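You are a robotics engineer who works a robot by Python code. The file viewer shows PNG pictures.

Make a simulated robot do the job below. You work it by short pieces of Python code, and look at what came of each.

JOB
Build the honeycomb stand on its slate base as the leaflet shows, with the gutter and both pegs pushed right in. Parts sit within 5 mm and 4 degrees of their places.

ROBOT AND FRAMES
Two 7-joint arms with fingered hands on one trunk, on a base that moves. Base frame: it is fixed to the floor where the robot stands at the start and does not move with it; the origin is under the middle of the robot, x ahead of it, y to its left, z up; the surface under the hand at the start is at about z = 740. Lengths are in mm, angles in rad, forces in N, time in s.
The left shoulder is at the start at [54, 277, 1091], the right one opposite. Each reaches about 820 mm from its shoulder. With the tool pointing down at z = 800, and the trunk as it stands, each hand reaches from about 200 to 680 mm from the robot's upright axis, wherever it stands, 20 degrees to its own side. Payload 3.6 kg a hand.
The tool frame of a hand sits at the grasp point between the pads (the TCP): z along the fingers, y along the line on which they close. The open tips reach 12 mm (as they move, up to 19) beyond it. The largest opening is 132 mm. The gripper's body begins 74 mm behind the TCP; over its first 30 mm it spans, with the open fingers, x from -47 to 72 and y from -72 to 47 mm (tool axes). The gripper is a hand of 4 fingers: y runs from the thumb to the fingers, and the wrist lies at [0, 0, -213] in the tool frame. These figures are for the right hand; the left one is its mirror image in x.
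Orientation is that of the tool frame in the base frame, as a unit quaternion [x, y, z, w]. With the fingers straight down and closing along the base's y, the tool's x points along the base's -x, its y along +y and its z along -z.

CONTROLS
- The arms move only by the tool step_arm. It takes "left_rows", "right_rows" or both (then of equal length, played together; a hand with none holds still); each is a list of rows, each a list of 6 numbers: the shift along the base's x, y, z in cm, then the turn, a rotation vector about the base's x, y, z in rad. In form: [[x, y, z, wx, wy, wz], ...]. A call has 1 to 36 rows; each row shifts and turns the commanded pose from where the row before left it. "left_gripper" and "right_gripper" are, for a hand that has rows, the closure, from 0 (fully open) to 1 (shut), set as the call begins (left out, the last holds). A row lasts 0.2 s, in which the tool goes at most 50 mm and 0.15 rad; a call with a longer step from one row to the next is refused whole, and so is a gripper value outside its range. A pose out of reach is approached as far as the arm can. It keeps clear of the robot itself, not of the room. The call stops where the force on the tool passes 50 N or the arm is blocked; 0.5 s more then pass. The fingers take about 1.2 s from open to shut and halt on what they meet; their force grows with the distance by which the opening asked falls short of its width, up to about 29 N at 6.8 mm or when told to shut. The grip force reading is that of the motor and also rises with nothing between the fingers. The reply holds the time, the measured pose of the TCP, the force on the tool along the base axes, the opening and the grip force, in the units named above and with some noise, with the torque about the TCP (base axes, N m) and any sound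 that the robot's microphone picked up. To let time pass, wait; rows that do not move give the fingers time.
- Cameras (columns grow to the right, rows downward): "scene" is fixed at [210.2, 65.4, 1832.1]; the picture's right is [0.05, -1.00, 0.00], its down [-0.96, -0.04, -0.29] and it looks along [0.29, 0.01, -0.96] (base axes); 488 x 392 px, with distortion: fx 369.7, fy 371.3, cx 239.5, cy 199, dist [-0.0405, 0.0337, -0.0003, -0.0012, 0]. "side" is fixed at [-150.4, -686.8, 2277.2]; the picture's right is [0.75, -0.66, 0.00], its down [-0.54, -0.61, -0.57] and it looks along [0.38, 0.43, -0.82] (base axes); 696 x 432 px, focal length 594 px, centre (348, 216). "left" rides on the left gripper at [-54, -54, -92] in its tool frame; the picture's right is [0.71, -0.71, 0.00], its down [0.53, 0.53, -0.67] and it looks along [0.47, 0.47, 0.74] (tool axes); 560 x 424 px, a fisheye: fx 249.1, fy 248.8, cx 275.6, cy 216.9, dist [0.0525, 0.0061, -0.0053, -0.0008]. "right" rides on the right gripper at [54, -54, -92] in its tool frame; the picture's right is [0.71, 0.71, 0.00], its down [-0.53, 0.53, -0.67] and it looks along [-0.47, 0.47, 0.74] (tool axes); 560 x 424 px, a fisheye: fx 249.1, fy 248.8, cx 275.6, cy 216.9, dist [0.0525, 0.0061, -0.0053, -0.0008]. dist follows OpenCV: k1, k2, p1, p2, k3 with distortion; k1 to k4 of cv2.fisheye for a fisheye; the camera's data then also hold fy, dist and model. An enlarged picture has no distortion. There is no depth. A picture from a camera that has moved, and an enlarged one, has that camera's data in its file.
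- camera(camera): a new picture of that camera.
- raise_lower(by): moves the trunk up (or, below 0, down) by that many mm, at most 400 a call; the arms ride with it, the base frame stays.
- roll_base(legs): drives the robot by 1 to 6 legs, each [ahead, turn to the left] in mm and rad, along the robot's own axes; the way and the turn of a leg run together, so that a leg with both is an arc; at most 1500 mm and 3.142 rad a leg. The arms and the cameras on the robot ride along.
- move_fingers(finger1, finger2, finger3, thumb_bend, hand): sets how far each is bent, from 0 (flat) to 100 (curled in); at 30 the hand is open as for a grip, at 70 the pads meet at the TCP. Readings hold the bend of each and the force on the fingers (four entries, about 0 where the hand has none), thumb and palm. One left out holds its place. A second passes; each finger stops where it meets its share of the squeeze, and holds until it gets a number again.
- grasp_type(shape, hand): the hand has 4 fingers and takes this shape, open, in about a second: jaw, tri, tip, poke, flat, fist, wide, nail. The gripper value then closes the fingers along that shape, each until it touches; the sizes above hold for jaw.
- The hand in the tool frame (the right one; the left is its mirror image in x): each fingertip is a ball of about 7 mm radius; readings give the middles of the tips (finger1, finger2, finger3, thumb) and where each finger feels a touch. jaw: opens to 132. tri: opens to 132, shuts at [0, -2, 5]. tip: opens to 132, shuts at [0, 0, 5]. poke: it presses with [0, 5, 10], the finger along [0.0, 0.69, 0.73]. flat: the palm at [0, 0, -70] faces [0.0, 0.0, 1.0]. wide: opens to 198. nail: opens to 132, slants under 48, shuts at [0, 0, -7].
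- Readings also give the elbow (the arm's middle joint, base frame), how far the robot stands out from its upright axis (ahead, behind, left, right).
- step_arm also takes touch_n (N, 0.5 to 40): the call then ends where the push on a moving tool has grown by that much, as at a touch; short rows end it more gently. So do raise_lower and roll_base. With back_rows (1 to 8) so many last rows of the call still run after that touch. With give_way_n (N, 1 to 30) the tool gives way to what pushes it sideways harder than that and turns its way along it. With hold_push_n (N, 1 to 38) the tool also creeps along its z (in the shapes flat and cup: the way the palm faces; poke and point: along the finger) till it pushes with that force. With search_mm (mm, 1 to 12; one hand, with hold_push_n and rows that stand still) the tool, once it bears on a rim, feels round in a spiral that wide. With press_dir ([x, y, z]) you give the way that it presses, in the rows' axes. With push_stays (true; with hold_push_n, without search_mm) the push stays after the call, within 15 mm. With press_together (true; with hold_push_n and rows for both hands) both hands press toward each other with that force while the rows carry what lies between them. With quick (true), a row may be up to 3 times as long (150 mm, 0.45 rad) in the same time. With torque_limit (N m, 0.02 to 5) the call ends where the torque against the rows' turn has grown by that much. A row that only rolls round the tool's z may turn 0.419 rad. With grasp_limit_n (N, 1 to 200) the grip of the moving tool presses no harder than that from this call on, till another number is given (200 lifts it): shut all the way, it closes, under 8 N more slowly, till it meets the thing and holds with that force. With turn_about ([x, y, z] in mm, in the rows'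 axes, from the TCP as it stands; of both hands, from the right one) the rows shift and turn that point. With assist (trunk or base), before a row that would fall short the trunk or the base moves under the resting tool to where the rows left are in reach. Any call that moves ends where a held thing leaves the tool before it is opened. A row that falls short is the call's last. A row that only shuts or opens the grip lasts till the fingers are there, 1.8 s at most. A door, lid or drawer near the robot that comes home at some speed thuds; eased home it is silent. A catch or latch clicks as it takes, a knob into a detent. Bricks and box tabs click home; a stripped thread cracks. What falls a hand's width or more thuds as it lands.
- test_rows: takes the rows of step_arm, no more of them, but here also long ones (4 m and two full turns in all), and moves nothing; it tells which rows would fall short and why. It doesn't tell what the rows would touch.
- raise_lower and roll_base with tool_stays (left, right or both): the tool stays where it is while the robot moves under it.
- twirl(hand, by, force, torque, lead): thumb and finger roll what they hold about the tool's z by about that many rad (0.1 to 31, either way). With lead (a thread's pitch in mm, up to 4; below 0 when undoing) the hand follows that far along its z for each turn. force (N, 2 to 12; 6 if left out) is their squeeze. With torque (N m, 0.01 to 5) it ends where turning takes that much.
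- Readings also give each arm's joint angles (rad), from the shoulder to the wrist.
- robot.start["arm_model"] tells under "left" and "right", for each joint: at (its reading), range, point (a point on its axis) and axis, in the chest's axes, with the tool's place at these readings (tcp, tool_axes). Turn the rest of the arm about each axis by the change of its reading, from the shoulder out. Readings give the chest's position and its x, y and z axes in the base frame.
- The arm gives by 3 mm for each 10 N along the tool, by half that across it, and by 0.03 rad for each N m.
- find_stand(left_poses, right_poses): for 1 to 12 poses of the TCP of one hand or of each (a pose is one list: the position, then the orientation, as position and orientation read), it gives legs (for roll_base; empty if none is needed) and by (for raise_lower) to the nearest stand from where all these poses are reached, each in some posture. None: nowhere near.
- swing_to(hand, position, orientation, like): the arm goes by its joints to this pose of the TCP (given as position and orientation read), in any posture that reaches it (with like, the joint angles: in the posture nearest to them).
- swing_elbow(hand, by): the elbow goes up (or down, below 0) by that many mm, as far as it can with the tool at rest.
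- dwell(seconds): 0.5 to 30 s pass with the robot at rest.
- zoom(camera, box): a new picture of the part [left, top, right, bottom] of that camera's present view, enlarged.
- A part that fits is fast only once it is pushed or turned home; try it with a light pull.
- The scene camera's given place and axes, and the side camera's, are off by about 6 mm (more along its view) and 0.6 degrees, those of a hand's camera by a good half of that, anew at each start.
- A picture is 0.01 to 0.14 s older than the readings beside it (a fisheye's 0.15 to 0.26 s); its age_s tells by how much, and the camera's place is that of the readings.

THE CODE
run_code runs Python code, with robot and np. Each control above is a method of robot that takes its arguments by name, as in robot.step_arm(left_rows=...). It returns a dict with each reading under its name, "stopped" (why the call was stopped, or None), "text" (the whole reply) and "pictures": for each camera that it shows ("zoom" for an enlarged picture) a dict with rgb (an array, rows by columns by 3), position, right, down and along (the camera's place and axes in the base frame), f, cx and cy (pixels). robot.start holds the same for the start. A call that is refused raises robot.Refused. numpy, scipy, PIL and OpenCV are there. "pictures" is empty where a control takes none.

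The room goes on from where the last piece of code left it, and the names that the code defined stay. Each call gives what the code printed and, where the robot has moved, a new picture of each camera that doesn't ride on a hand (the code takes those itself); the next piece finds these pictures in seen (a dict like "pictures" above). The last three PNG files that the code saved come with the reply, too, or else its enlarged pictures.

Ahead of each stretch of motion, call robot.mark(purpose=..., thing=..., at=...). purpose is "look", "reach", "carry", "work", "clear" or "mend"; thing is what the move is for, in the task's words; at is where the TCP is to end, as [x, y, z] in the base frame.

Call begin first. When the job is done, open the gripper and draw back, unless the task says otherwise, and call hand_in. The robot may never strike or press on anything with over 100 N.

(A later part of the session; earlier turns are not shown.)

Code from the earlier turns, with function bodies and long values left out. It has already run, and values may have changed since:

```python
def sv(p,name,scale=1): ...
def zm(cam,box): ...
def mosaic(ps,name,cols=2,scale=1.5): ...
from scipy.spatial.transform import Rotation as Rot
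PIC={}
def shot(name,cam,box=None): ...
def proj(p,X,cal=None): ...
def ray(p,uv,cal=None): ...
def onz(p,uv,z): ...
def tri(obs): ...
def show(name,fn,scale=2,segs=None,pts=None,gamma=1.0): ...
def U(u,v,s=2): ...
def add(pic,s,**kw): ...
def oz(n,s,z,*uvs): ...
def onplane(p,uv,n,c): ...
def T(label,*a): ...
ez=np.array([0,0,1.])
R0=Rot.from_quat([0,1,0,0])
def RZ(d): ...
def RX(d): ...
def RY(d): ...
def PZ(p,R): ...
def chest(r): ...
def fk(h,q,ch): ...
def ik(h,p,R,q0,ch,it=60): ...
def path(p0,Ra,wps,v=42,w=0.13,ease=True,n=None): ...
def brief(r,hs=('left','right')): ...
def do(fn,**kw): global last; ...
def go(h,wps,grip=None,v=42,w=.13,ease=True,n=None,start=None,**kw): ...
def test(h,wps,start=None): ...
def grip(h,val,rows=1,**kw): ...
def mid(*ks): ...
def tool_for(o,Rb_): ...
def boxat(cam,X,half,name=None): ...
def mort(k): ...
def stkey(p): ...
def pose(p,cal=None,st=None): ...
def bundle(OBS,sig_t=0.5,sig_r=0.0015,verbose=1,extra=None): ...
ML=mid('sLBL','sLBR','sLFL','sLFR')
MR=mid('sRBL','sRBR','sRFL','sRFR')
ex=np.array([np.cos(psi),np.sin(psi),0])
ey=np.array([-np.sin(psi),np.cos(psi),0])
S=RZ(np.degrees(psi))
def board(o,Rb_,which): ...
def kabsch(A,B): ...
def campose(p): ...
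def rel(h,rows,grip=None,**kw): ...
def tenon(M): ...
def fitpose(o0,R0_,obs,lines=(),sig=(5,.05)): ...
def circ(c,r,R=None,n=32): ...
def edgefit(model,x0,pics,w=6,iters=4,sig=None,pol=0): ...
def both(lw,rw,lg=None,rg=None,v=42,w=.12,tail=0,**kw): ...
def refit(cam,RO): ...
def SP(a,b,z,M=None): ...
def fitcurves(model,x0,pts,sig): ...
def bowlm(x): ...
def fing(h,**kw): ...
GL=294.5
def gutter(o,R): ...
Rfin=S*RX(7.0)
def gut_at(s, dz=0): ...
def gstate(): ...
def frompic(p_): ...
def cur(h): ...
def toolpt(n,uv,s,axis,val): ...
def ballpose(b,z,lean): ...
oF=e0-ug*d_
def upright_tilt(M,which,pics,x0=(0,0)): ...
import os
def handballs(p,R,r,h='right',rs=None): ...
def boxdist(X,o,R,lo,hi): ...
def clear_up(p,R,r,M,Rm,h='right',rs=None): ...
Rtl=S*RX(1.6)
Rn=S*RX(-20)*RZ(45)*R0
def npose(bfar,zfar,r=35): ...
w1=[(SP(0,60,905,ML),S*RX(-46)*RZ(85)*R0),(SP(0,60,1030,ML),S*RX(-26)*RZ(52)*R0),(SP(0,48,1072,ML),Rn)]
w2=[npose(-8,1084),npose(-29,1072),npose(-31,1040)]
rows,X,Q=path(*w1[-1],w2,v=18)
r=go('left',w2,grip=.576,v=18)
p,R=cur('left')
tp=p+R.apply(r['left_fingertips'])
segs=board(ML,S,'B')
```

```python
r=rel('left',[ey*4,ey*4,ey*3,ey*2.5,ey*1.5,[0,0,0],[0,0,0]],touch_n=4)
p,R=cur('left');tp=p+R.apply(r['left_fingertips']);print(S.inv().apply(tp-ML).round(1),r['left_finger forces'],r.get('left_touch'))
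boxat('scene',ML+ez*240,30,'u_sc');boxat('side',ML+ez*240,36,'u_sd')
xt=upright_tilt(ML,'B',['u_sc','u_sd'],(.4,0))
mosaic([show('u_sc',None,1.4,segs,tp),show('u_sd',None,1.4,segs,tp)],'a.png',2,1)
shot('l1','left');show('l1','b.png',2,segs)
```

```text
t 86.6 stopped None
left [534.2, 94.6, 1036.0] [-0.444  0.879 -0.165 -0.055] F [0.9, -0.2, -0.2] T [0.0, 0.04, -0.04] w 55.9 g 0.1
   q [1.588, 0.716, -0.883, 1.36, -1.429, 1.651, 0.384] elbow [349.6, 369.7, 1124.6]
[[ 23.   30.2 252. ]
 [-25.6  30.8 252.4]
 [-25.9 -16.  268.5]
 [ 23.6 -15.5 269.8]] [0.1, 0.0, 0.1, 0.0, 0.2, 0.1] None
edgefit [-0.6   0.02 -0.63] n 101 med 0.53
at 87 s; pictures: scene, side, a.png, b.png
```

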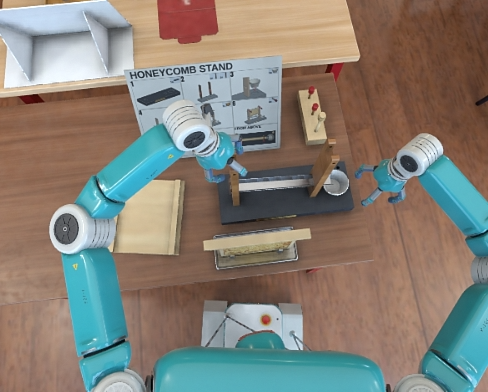

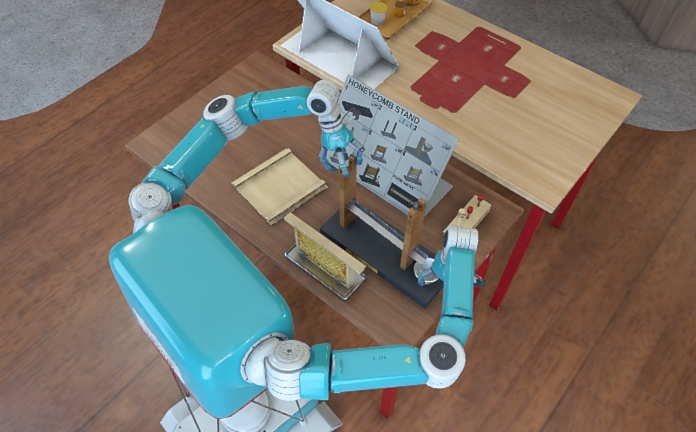

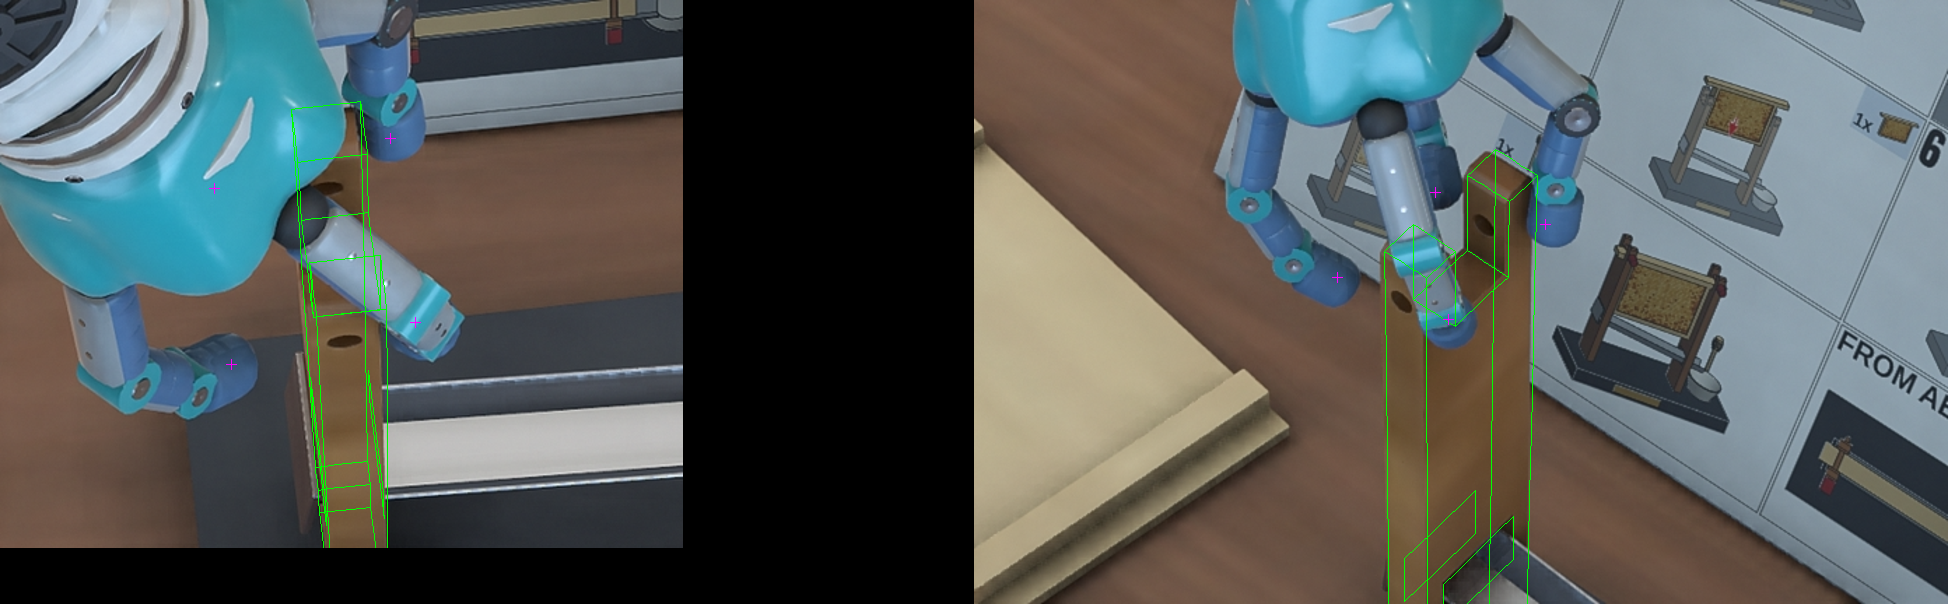

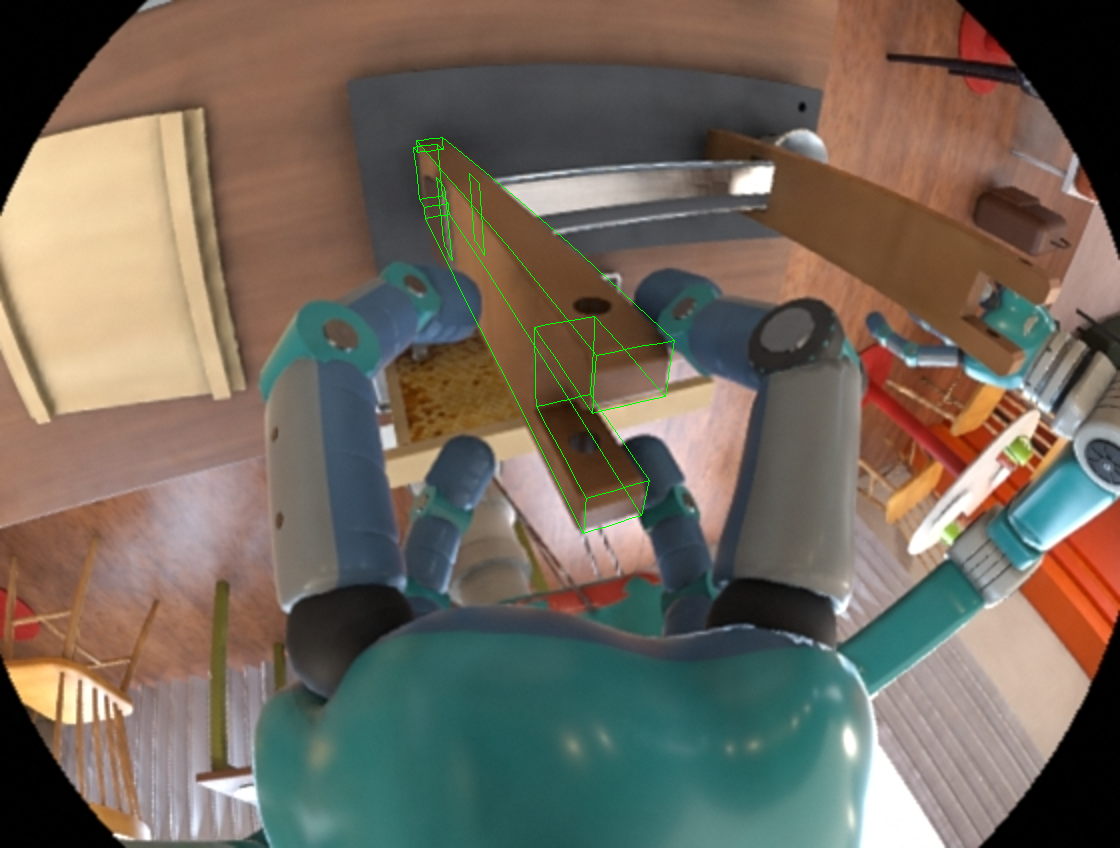

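```python
Fc=np.array([391,20,850.])
boxat('scene',Fc,50,'f_sc');boxat('side',Fc,60,'f_sd')
show('f_sc','a.png',3);show('f_sd','b.png',2.6)
```

```text
at 87 s; pictures: a.png, b.png
```

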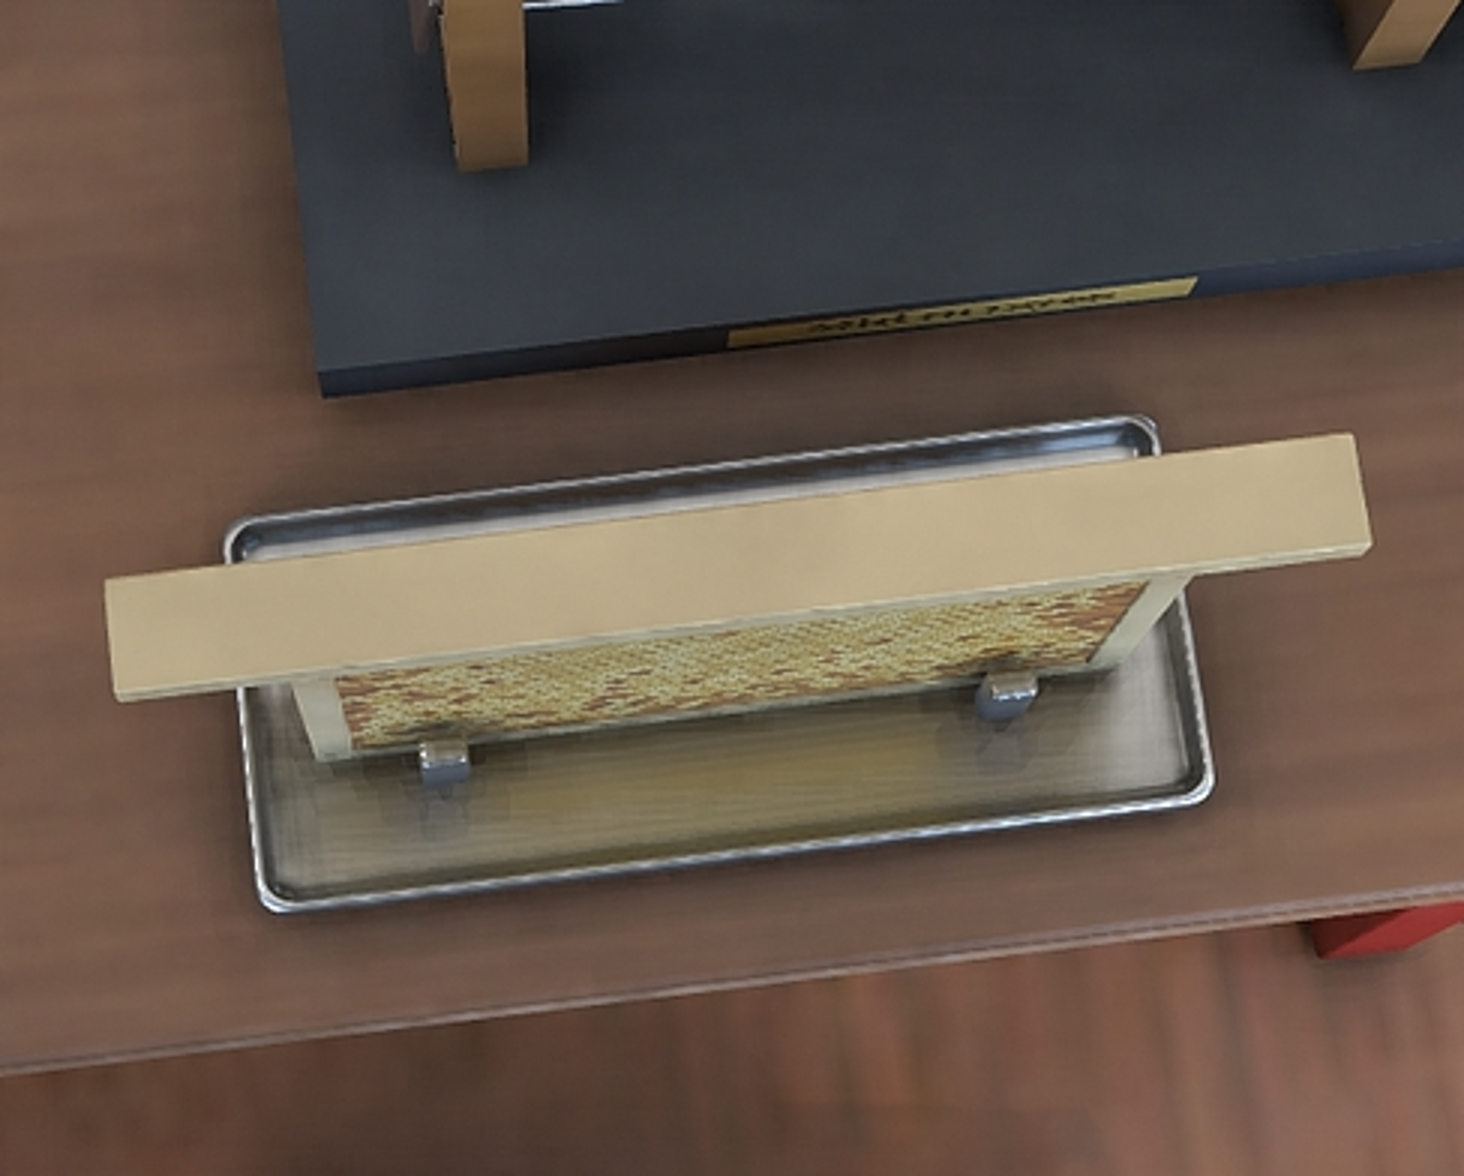

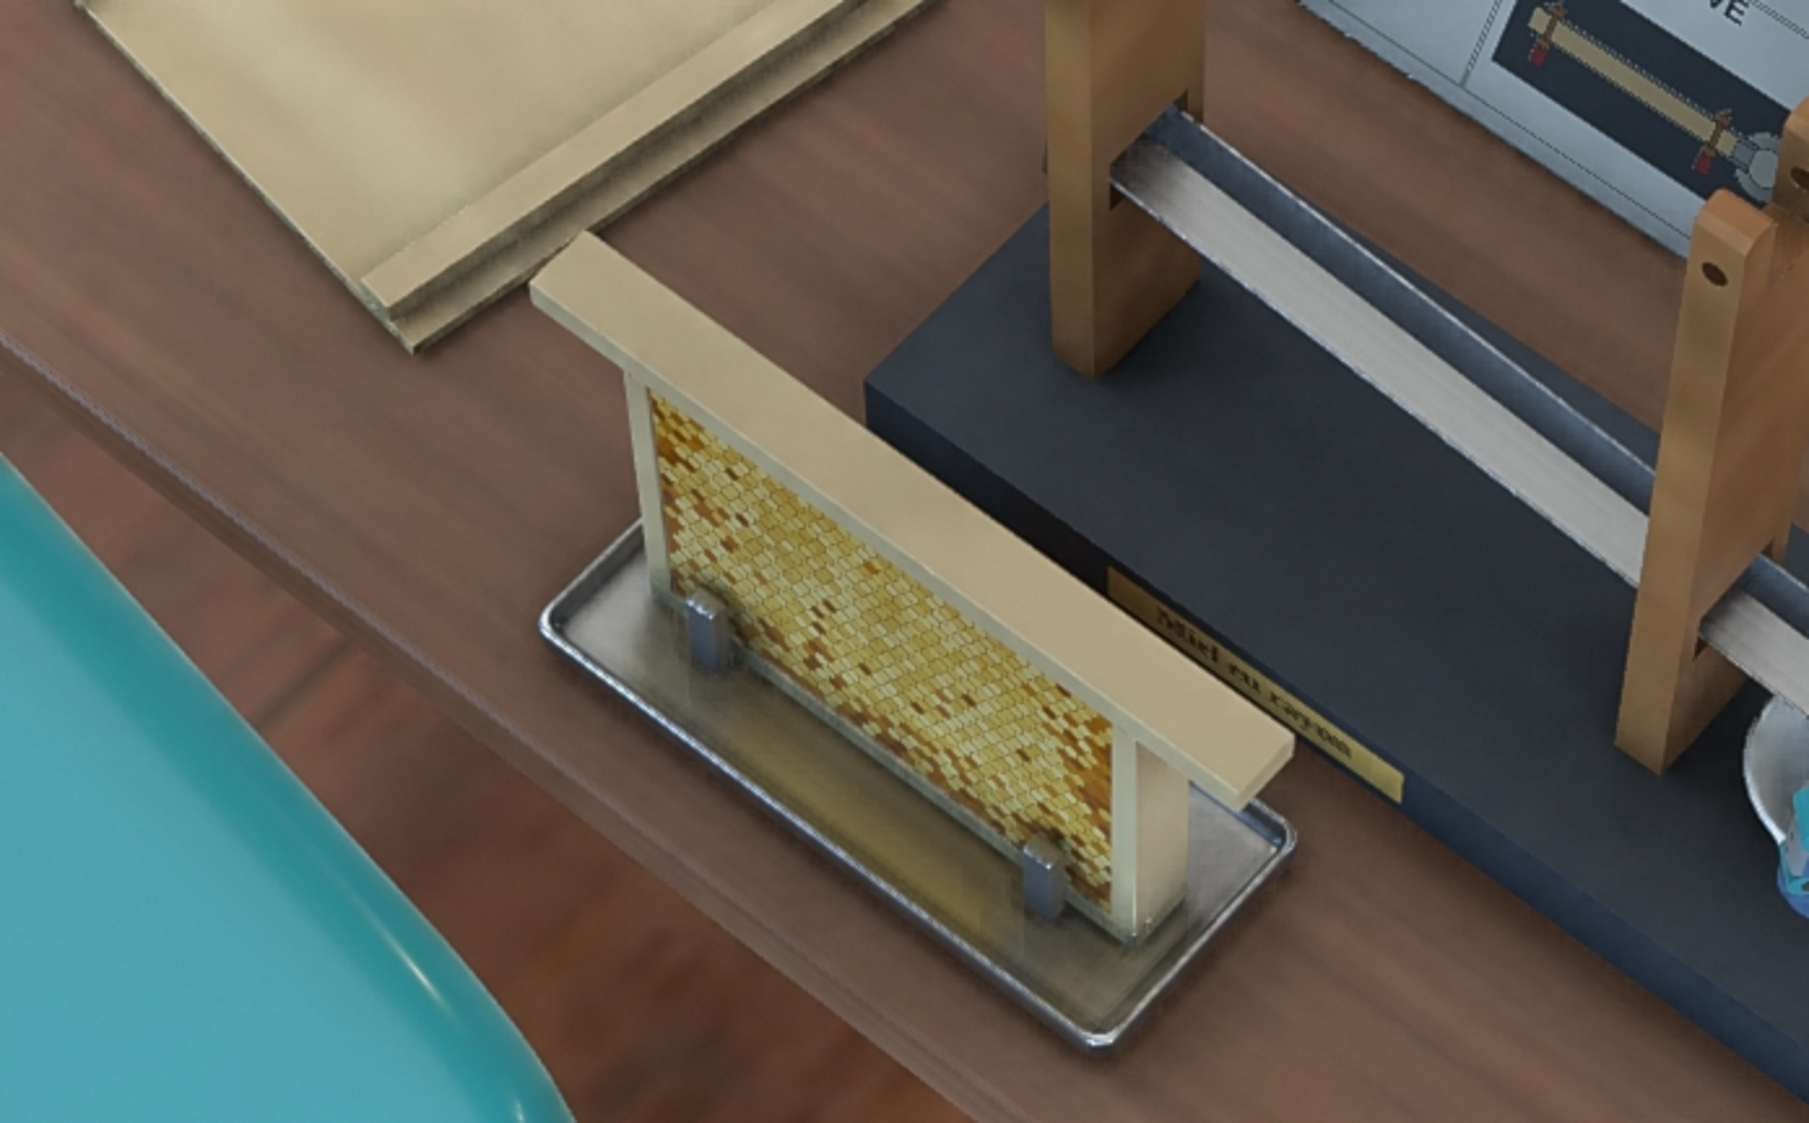

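```python
a=T('BL',('f_sc',3,105,580),('f_sd',2.6,586,229))
b=T('FL',('f_sc',3,114,690),('f_sd',2.6,530,282))
c=T('BR',('f_sc',3,1354,433),('f_sd',2.6,1295,736))
d=T('FR',('f_sc',3,1372,541),('f_sd',2.6,1239,795))
e=T('FRlow',('f_sc',3,1366,554),('f_sd',2.6,1238,814))
f_=T('bodyTL',('f_sc',3,292,682),('f_sd',2.6,624,372))
g=T('bodyTR',('f_sc',3,1194,573),('f_sd',2.6,1135,737))
h_=T('bodyBL',('f_sc',3,316,761),('f_sd',2.6,653,606))
i_=T('bodyBR',('f_sc',3,1110,668),('f_sd',2.6,1134,945))
def frame(o,R,L=280,W=25,t=10,B=204,H=136):
    s=[]
    for z in(0,-t): s.append([(-W/2,-L/2,z),(W/2,-L/2,z),(W/2,L/2,z),(-W/2,L/2,z),(-W/2,-L/2,z)])
    for x in(-W/2,W/2):
        for y in(-L/2,L/2): s.append([(x,y,0),(x,y,-t)])
        s.append([(x,-B/2,-t),(x,-B/2,-H),(x,B/2,-H),(x,B/2,-t)])
    for y in(-B/2,B/2): s.append([(-W/2,y,-H),(W/2,y,-H)])
    return [np.asarray(o)+R.apply(k) for k in s]
oc=(a+b+c+d)/4;print(oc,np.linalg.norm(a-c),np.linalg.norm(b-d),np.linalg.norm(a-b),np.linalg.norm(c-d),np.degrees(np.arctan2(-(a+b-c-d)[0],(a+b-c-d)[1])))
print(S.inv().apply(np.array([a,b,c,d,e,f_,g,h_,i_])-oc).round(1))
```

```text
BL [381.1 159.3 885.5] [0.1, 0.1]
FL [357.  156.1 883.5] [0.2, 0.2]
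BR [ 424.4 -116.7  884.6] [0.0, 0.0]
FR [ 399.9 -120.2  883.7] [0.4, 0.4]
FRlow [ 399.  -120.8  874.1] [0.2, 0.2]
bodyTL [362.1 117.8 872. ] [0.1, 0.1]
bodyTR [393.3 -82.2 874.8] [0.1, 0.1]
bodyBL [363.2 119.2 733. ] [0.5, 0.5]
bodyBR [393.8 -80.8 743.4] [0.9, 0.9]
[390.618  19.614 884.322] 279.35653106522113 279.63091542955596 24.440666409017744 24.760842924947113 8.871812043311358
[[  12.1  139.5    1.2]
 [ -12.3  140.    -0.8]
 [  12.5 -139.9    0.2]
 [ -12.3 -139.6   -0.6]
 [ -13.2 -140.   -10.2]
 [ -13.2  101.4  -12.3]
 [ -13.  -101.    -9.5]
 [ -11.8  102.6 -151.3]
 [ -12.3  -99.7 -140.9]]
at 87 s; pictures: none, as the robot has not moved
```

```python
def fmodel(x):
    o=oc+S.apply(x[:3]);R=S*Rot.from_rotvec(np.radians(x[3:6]));L,W,B=x[6:9]
    l=[np.linspace((W/2,-L/2+4,0),(W/2,L/2-4,0),40),np.linspace((-W/2,-L/2+4,-10),(-W/2,-B/2-4,-10),8),np.linspace((-W/2,L/2-4,-10),(-W/2,B/2+4,-10),8),
       np.linspace((-W/2+2,L/2,0),(W/2-2,L/2,0),10),np.linspace((-W/2,B/2,-20),(-W/2,B/2,-125),20),np.linspace((-W/2,-B/2,-20),(-W/2,-B/2,-125),20),np.linspace((-W/2+2,-L/2,0),(W/2-2,-L/2,0),10)]
    return [o+R.apply(k) for k in l]
xf=edgefit(fmodel,[0,0,0,0,0,0,279.5,24.6,202.4],['f_sc','f_sd'],w=3,sig=np.array([2,2,2,.5,.5,.5,2,2,2]))
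oFr=oc+S.apply(xf[:3]);RFr=S*Rot.from_rotvec(np.radians(xf[3:6]));print(oFr)
FD=dict(L=xf[6],W=xf[7],B=xf[8],H=140)
show('f_sc','a.png',3,frame(oFr,RFr,**FD));show('f_sd','b.png',2.6,frame(oFr,RFr,**FD))
print(robot.start['arm_model']['right'])
```

```text
edgefit [ -0.11   0.3   -0.42  -0.03  -0.19   0.07 279.75  26.31 203.38] n 232 med 0.23
[390.464  19.892 883.905]
{'at': [1.61932, 1.0924, -0.832, 1.79367, 1.90869, -2.01097, -0.40195], 'range': [[-1.15192, 2.96706], [-0.40143, 2.56563], [-2.56563, 2.56563], [0.03491, 2.51327], [-2.86234, 2.86234], [-2.00713, 2.00713], [-3.00197, 3.00197]], 'point': [[18.9, -214.6, 1.5], [38.9, -276.4, 21.6], [104.6, -339.1, 44.4], [272.0, -465.0, 112.6], [325.2, -402.8, 164.1], [388.9, -239.6, 251.7], [392.4, -239.7, 196.8]], 'axis': [[-0.0003, -0.9553, 0.2955], [0.0493, -0.2952, -0.9542], [0.7011, -0.6702, 0.2436], [-0.5155, -0.2404, 0.8225], [0.3256, 0.8329, 0.4475], [0.9187, -0.3906, 0.0587], [0.0636, -0.0002, -0.998]], 'slides': [False, False, False, False, False, False, False], 'tcp': [402.5, -239.7, 39.2], 'tool_axes': [[-0.998, -0.0007, -0.0636], [-0.0007, 1.0, -0.0003], [0.0636, -0.0002, -0.998]]}
at 87 s; pictures: a.png, b.png
```

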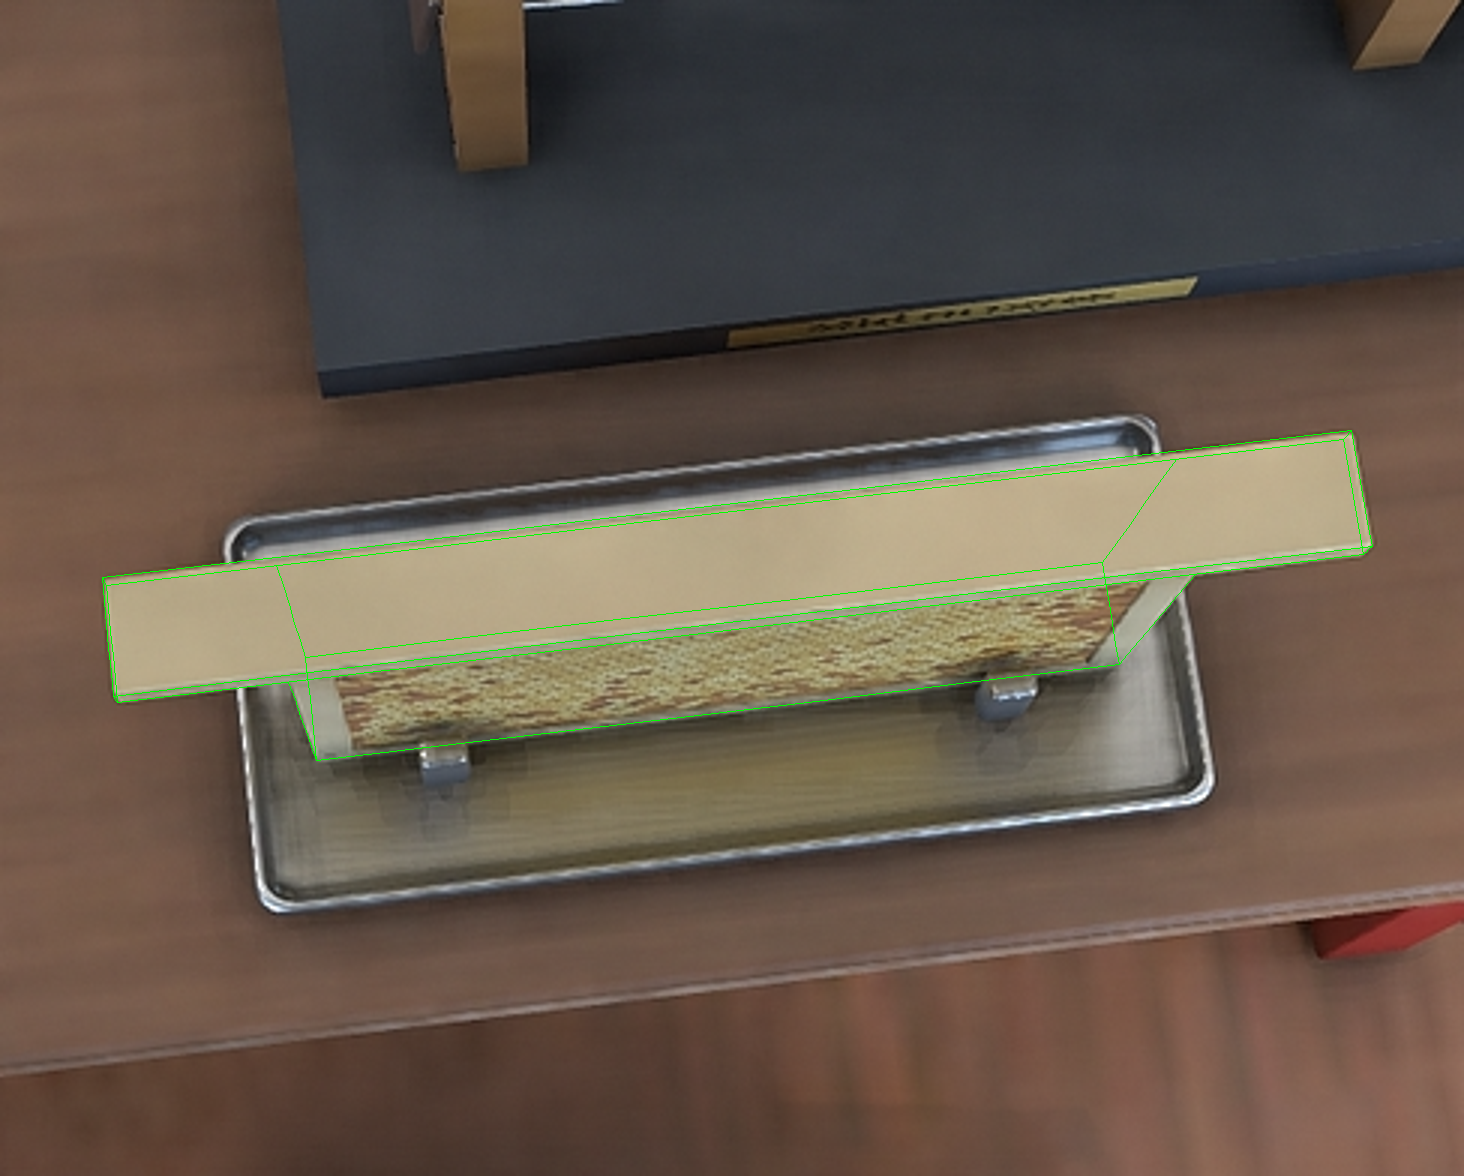

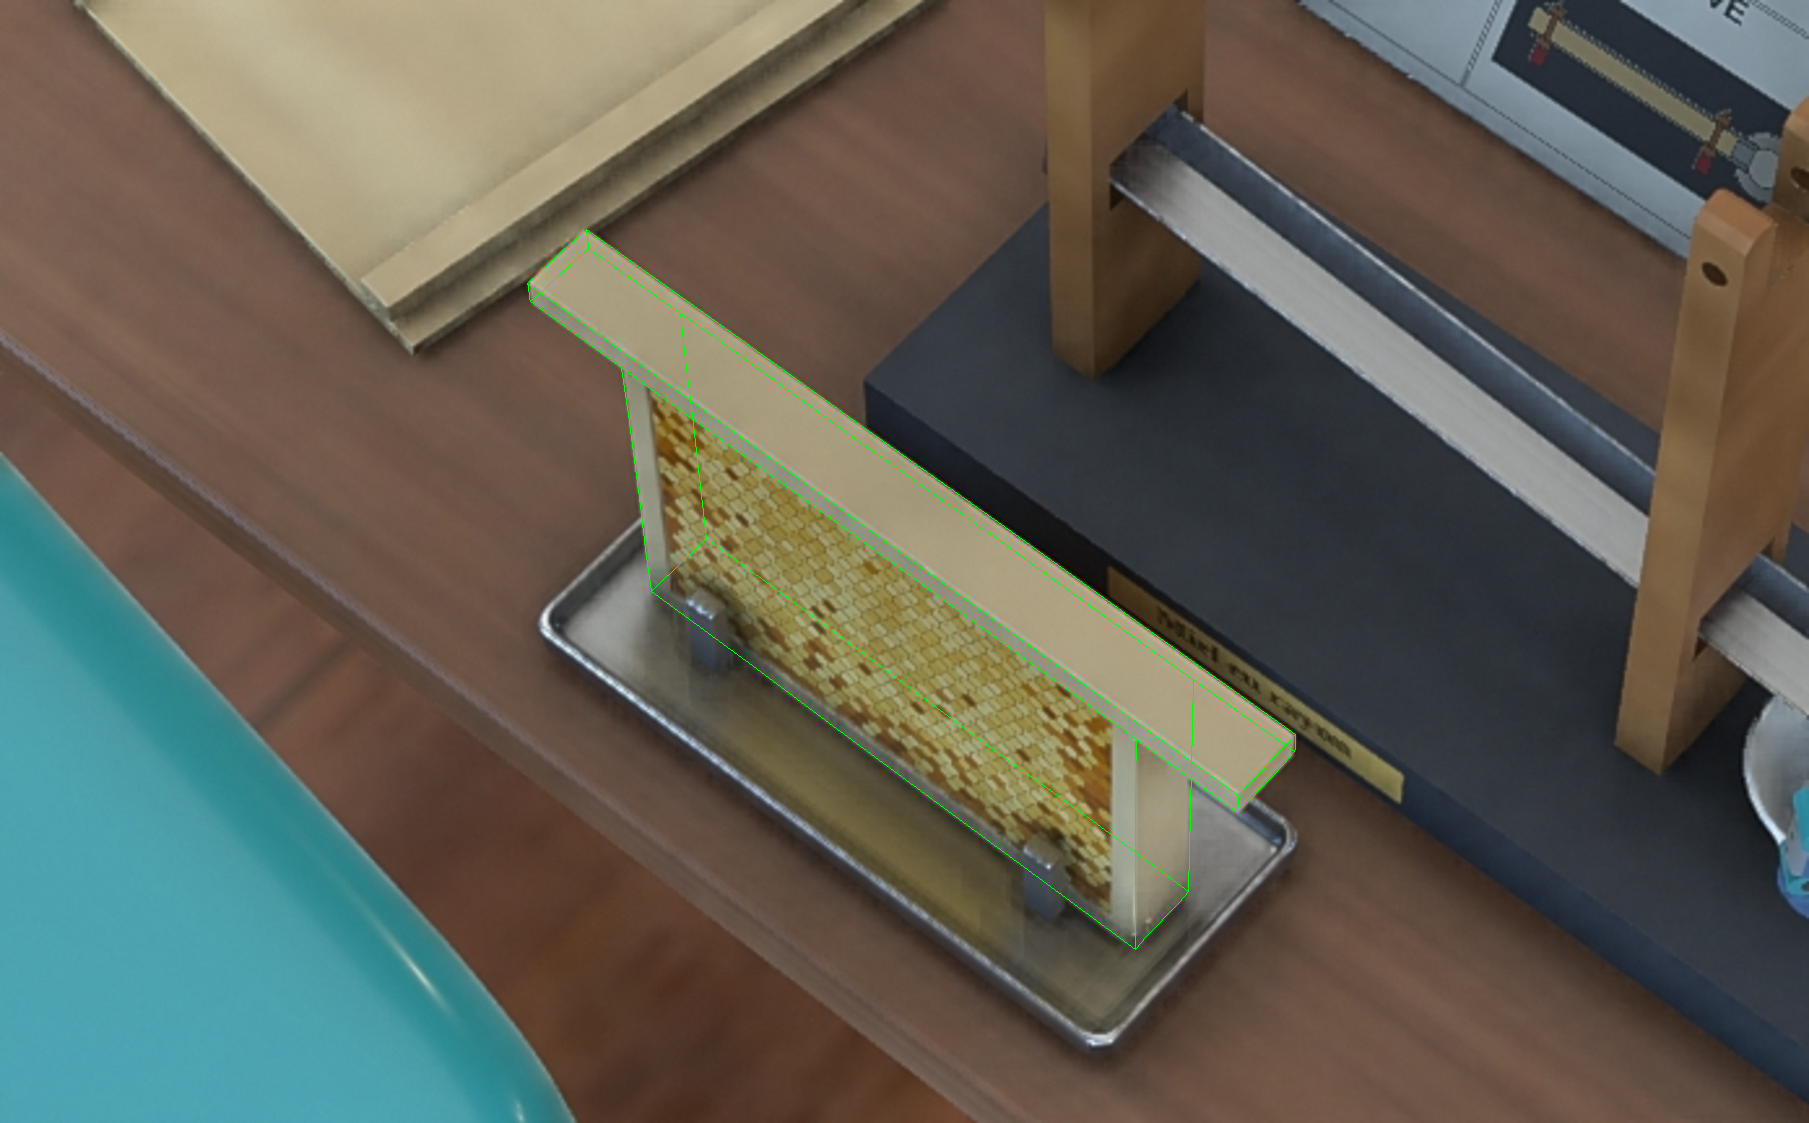

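```python
dip=T('dip',('sc_p',2,573,390),('sd_p',2,632,322))
p1=T('p1',('sc_p',2,492,288),('sd_p',2,733,285))
p2=T('p2',('sc_p',2,453,100),('sd_p',2,865,134))
h0=T('h0',('sc_p',2,495,571),('sd_p',2,566,561))
h1=T('h1',('sc_p',2,458,383),('sd_p',2,699,407))
h2=T('h2',('sc_p',2,421,201),('sd_p',2,827,257))
boxat('scene',(820,-153,810),32,'p_sc');boxat('side',(820,-153,810),36,'p_sd')
show('p_sc','a.png',3,pts=[dip,p1,p2,h0,h1,h2]);show('p_sd','b.png',2.6,pts=[dip,p1,p2,h0,h1,h2])
```

```text
dip [ 761.6 -162.4  877.6] [0.1, 0.1]
p1 [ 820.7 -152.5  828.1] [0.1, 0.1]
p2 [ 880.  -143.   827.9] [0.2, 0.2]
h0 [ 761.7 -162.4  776. ] [0.3, 0.3]
h1 [ 820.8 -153.   776.4] [0.2, 0.2]
h2 [ 879.6 -143.3  776.8] [0.1, 0.1]
at 87 s; pictures: a.png, b.png
```

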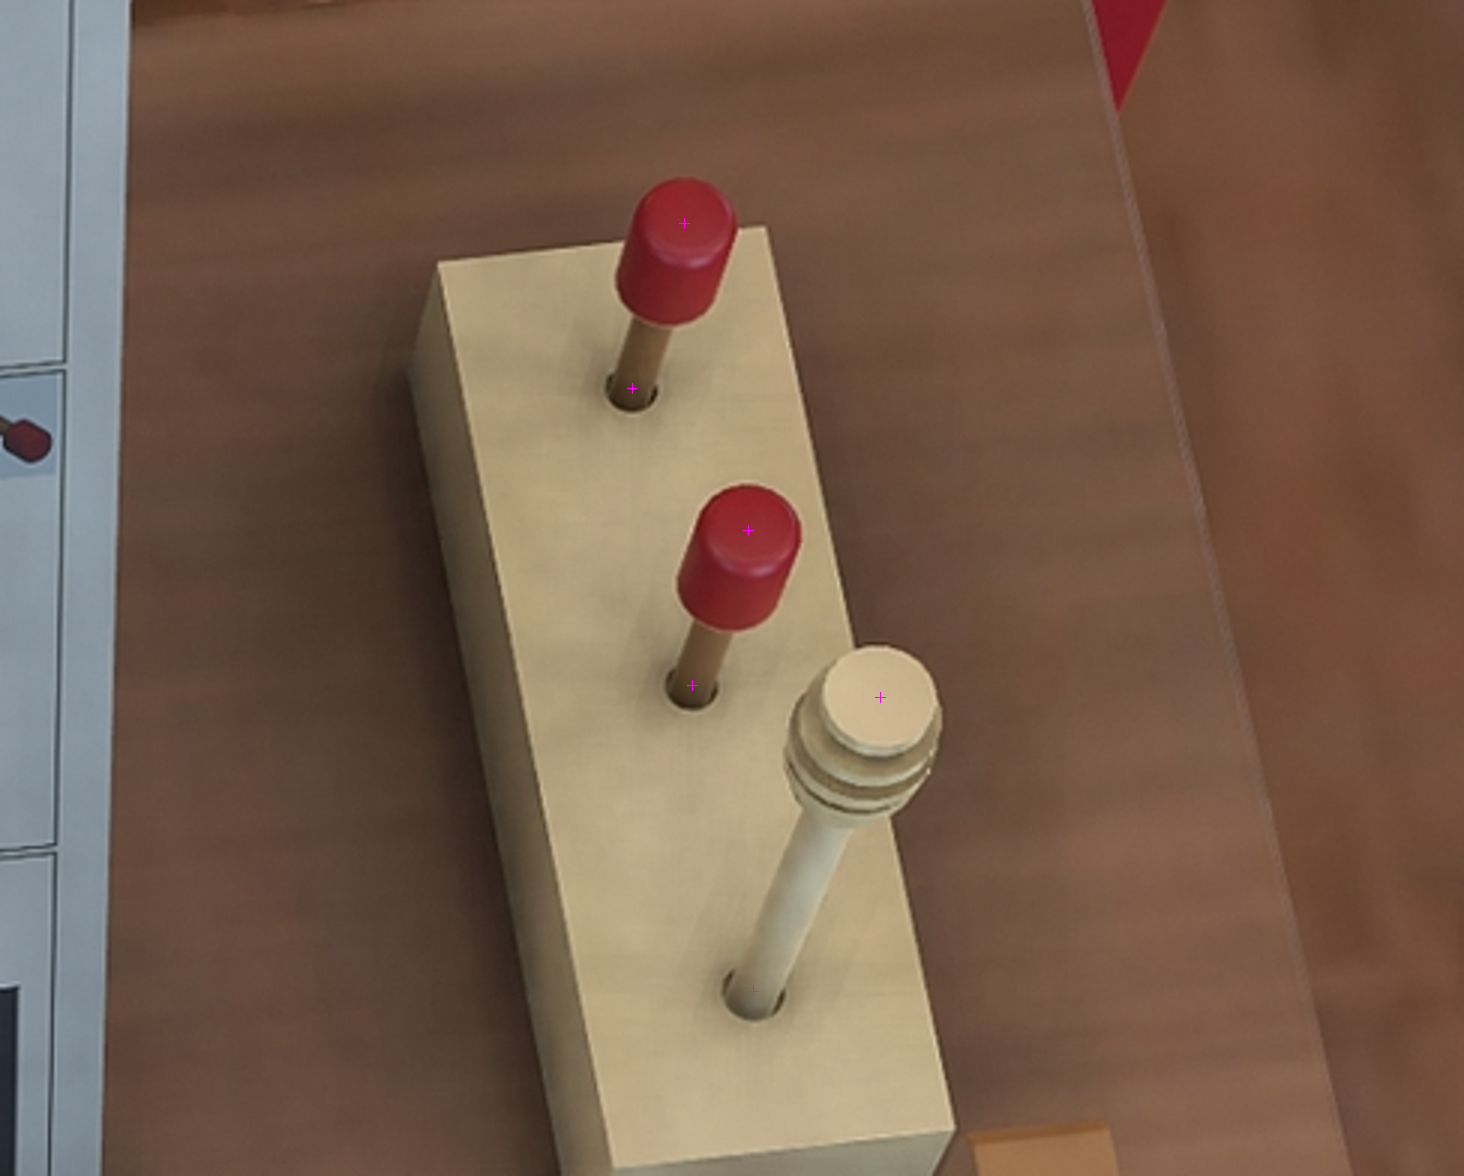

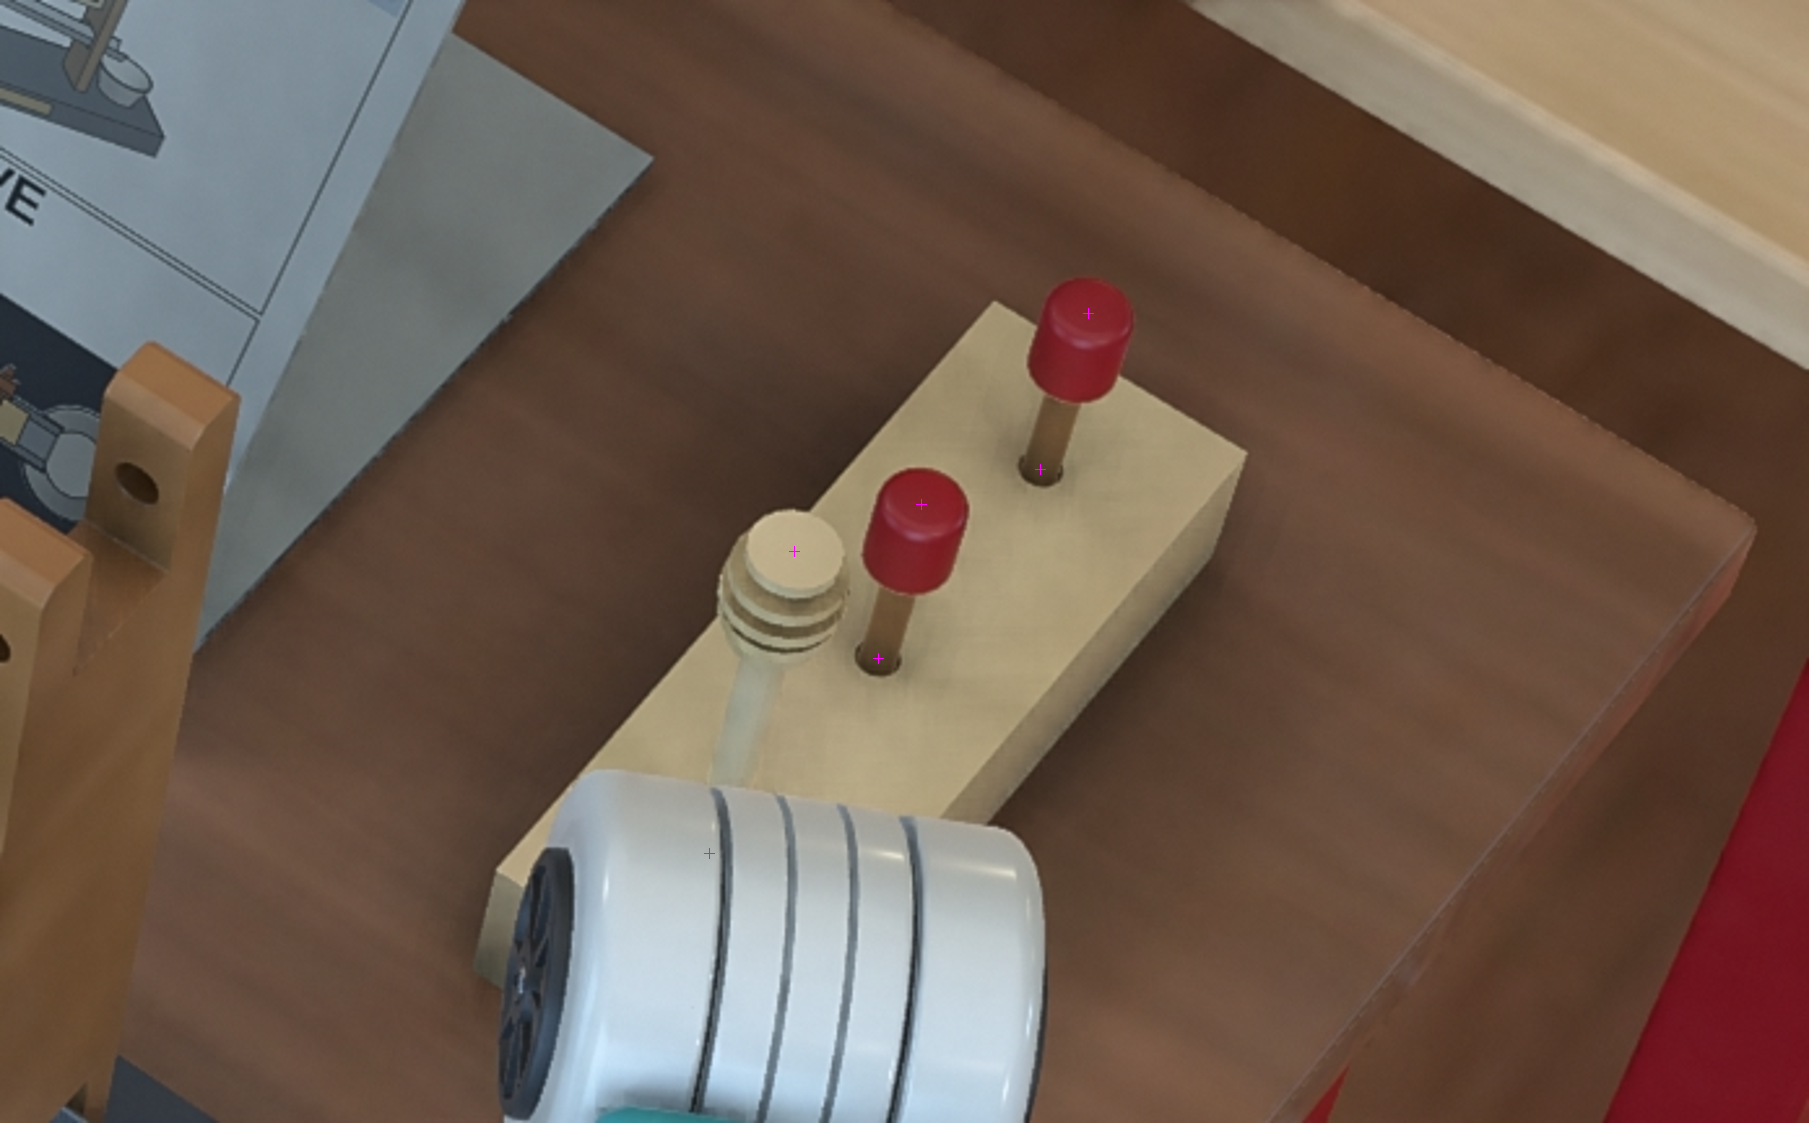

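```python
pl,Rl=cur('left')
Rpark=RZ(-12)*S*RX(-55)*RZ(45)*R0
lw=[(pl-ey*5+ez*5,Rl),(pl-ey*6+ez*42,Rl),(pl+ey*45+ez*72-ex*15,S*RX(-26)*RZ(45)*R0),(np.array([348,289,1090.]),Rpark)]
Rf=S*RZ(45)*R0
gF=oFr+ez*(-5.5+5)
rw=[(SP(-128,-108,930),S*RX(3)*RZ(45)*R0),(SP(-162,-20,948),Rf),(gF-ey*45+ez*62,Rf),(gF+ez*32,Rf)]
rows,X,Q=path(pl,Rl,lw,v=30);print('L',[round(float(clear_up(X[i],Q[i],35,ML,S,'left')),1) for i in range(len(X))])
rows,X,Q=path(*cur('right'),rw);print('R',[round(float(min(clear_up(X[i],Q[i],50,MR,S),clear_up(X[i],Q[i],40,ML,S))),1) for i in range(len(X))])
test('left',lw);test('right',rw+[(gF,Rf),(gF+ez*60,Rf),(SP(-75,114.9,1074),Rf)])
```

```text
L [-0.9, 4.4, 9.3, 26.0, 50.3, 62.0, 77.1, 95.2, 115.4, 138.5, 163.9, 191.1, 216.7, 225.5]
R [83.5, 80.4, 74.0, 73.7, 75.5, 84.1, 83.7, 81.7, 94.8, 83.7, 77.7, 77.8]
every row is in reach
left fingertips at the last pose, as now bent (base frame): [[373.0, 298.0, 1066.0], [325.0, 301.0, 1065.0], [323.0, 272.0, 1105.0], [372.0, 270.0, 1106.0]]
every row is in reach
right fingertips at the last pose, as now bent (base frame): [[450.0, -82.0, 1067.0], [439.0, -11.0, 1067.0], [510.0, 0.0, 1067.0], [521.0, -71.0, 1067.0]]
at 87 s; pictures: scene, side
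```

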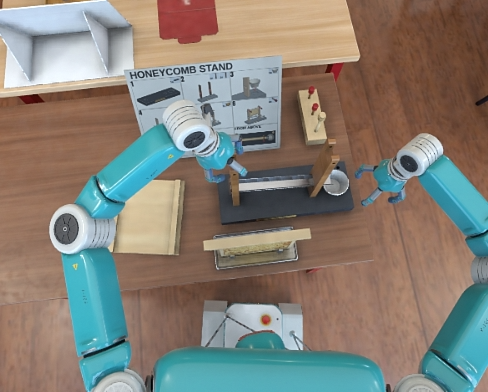

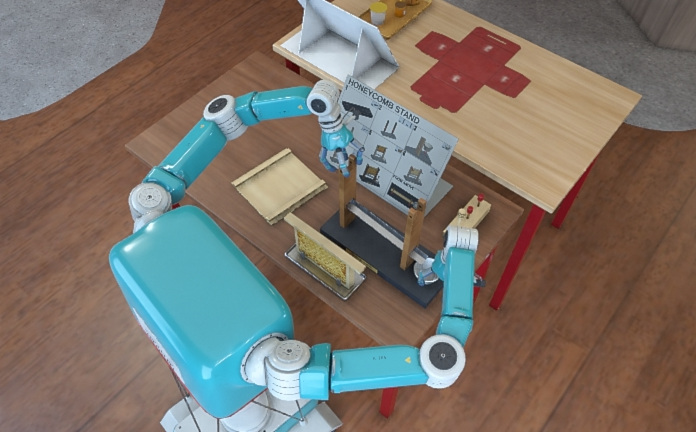

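```python
robot.mark(purpose='reach',thing='honeycomb frame',at=[float(v) for v in gF])
r=both(lw,rw,rg=.515,v=34,tail=1)
boxat('scene',ML+ez*200,36,'u_sc');boxat('side',ML+ez*200,44,'u_sd')
xt=upright_tilt(ML,'B',['u_sc','u_sd'],(0,0))
segs=board(ML,S,'B')+gutter(oF,Rfin)
mosaic([show('u_sc',None,1.4,segs),show('u_sd',None,1.4,segs)],'a.png',2,1)
shot('r1','right');show('r1','b.png',2,frame(oFr,RFr,**FD))
shot('l1','left');show('l1','c.png',2,segs)
p,R=cur('right');tp=p+R.apply(r['right_fingertips']);print(S.inv().apply(tp-oFr).round(1))
```

```text
t 90.0 stopped None
left [347.8, 291.2, 1089.3] [-0.318  0.831 -0.417 -0.187] F [0.0, 0.2, -0.7] T [0.01, 0.02, -0.01] w 55.9 g 0.0
   q [0.576, 1.45, 0.049, 1.941, -0.667, 1.492, -0.047] elbow [135.1, 578.2, 1064.3]
right [389.9, 21.5, 915.0] [-0.455  0.891  0.    -0.001] F [-0.3, -0.4, 0.4] T [0.02, -0.01, -0.01] w 63.2 g 0.0
   q [1.646, 0.391, -1.189, 1.655, 1.616, -1.653, -0.92] elbow [364.9, -268.7, 1107.0]
edgefit [0.02 0.05 0.01] n 93 med 0.26
[[-28.7 -26.7  25.1]
 [-27.5  28.8  25.9]
 [ 26.3  27.7  25.5]
 [ 27.7 -27.1  24.4]]
at 90 s; pictures: scene, side, a.png, b.png, c.png
```

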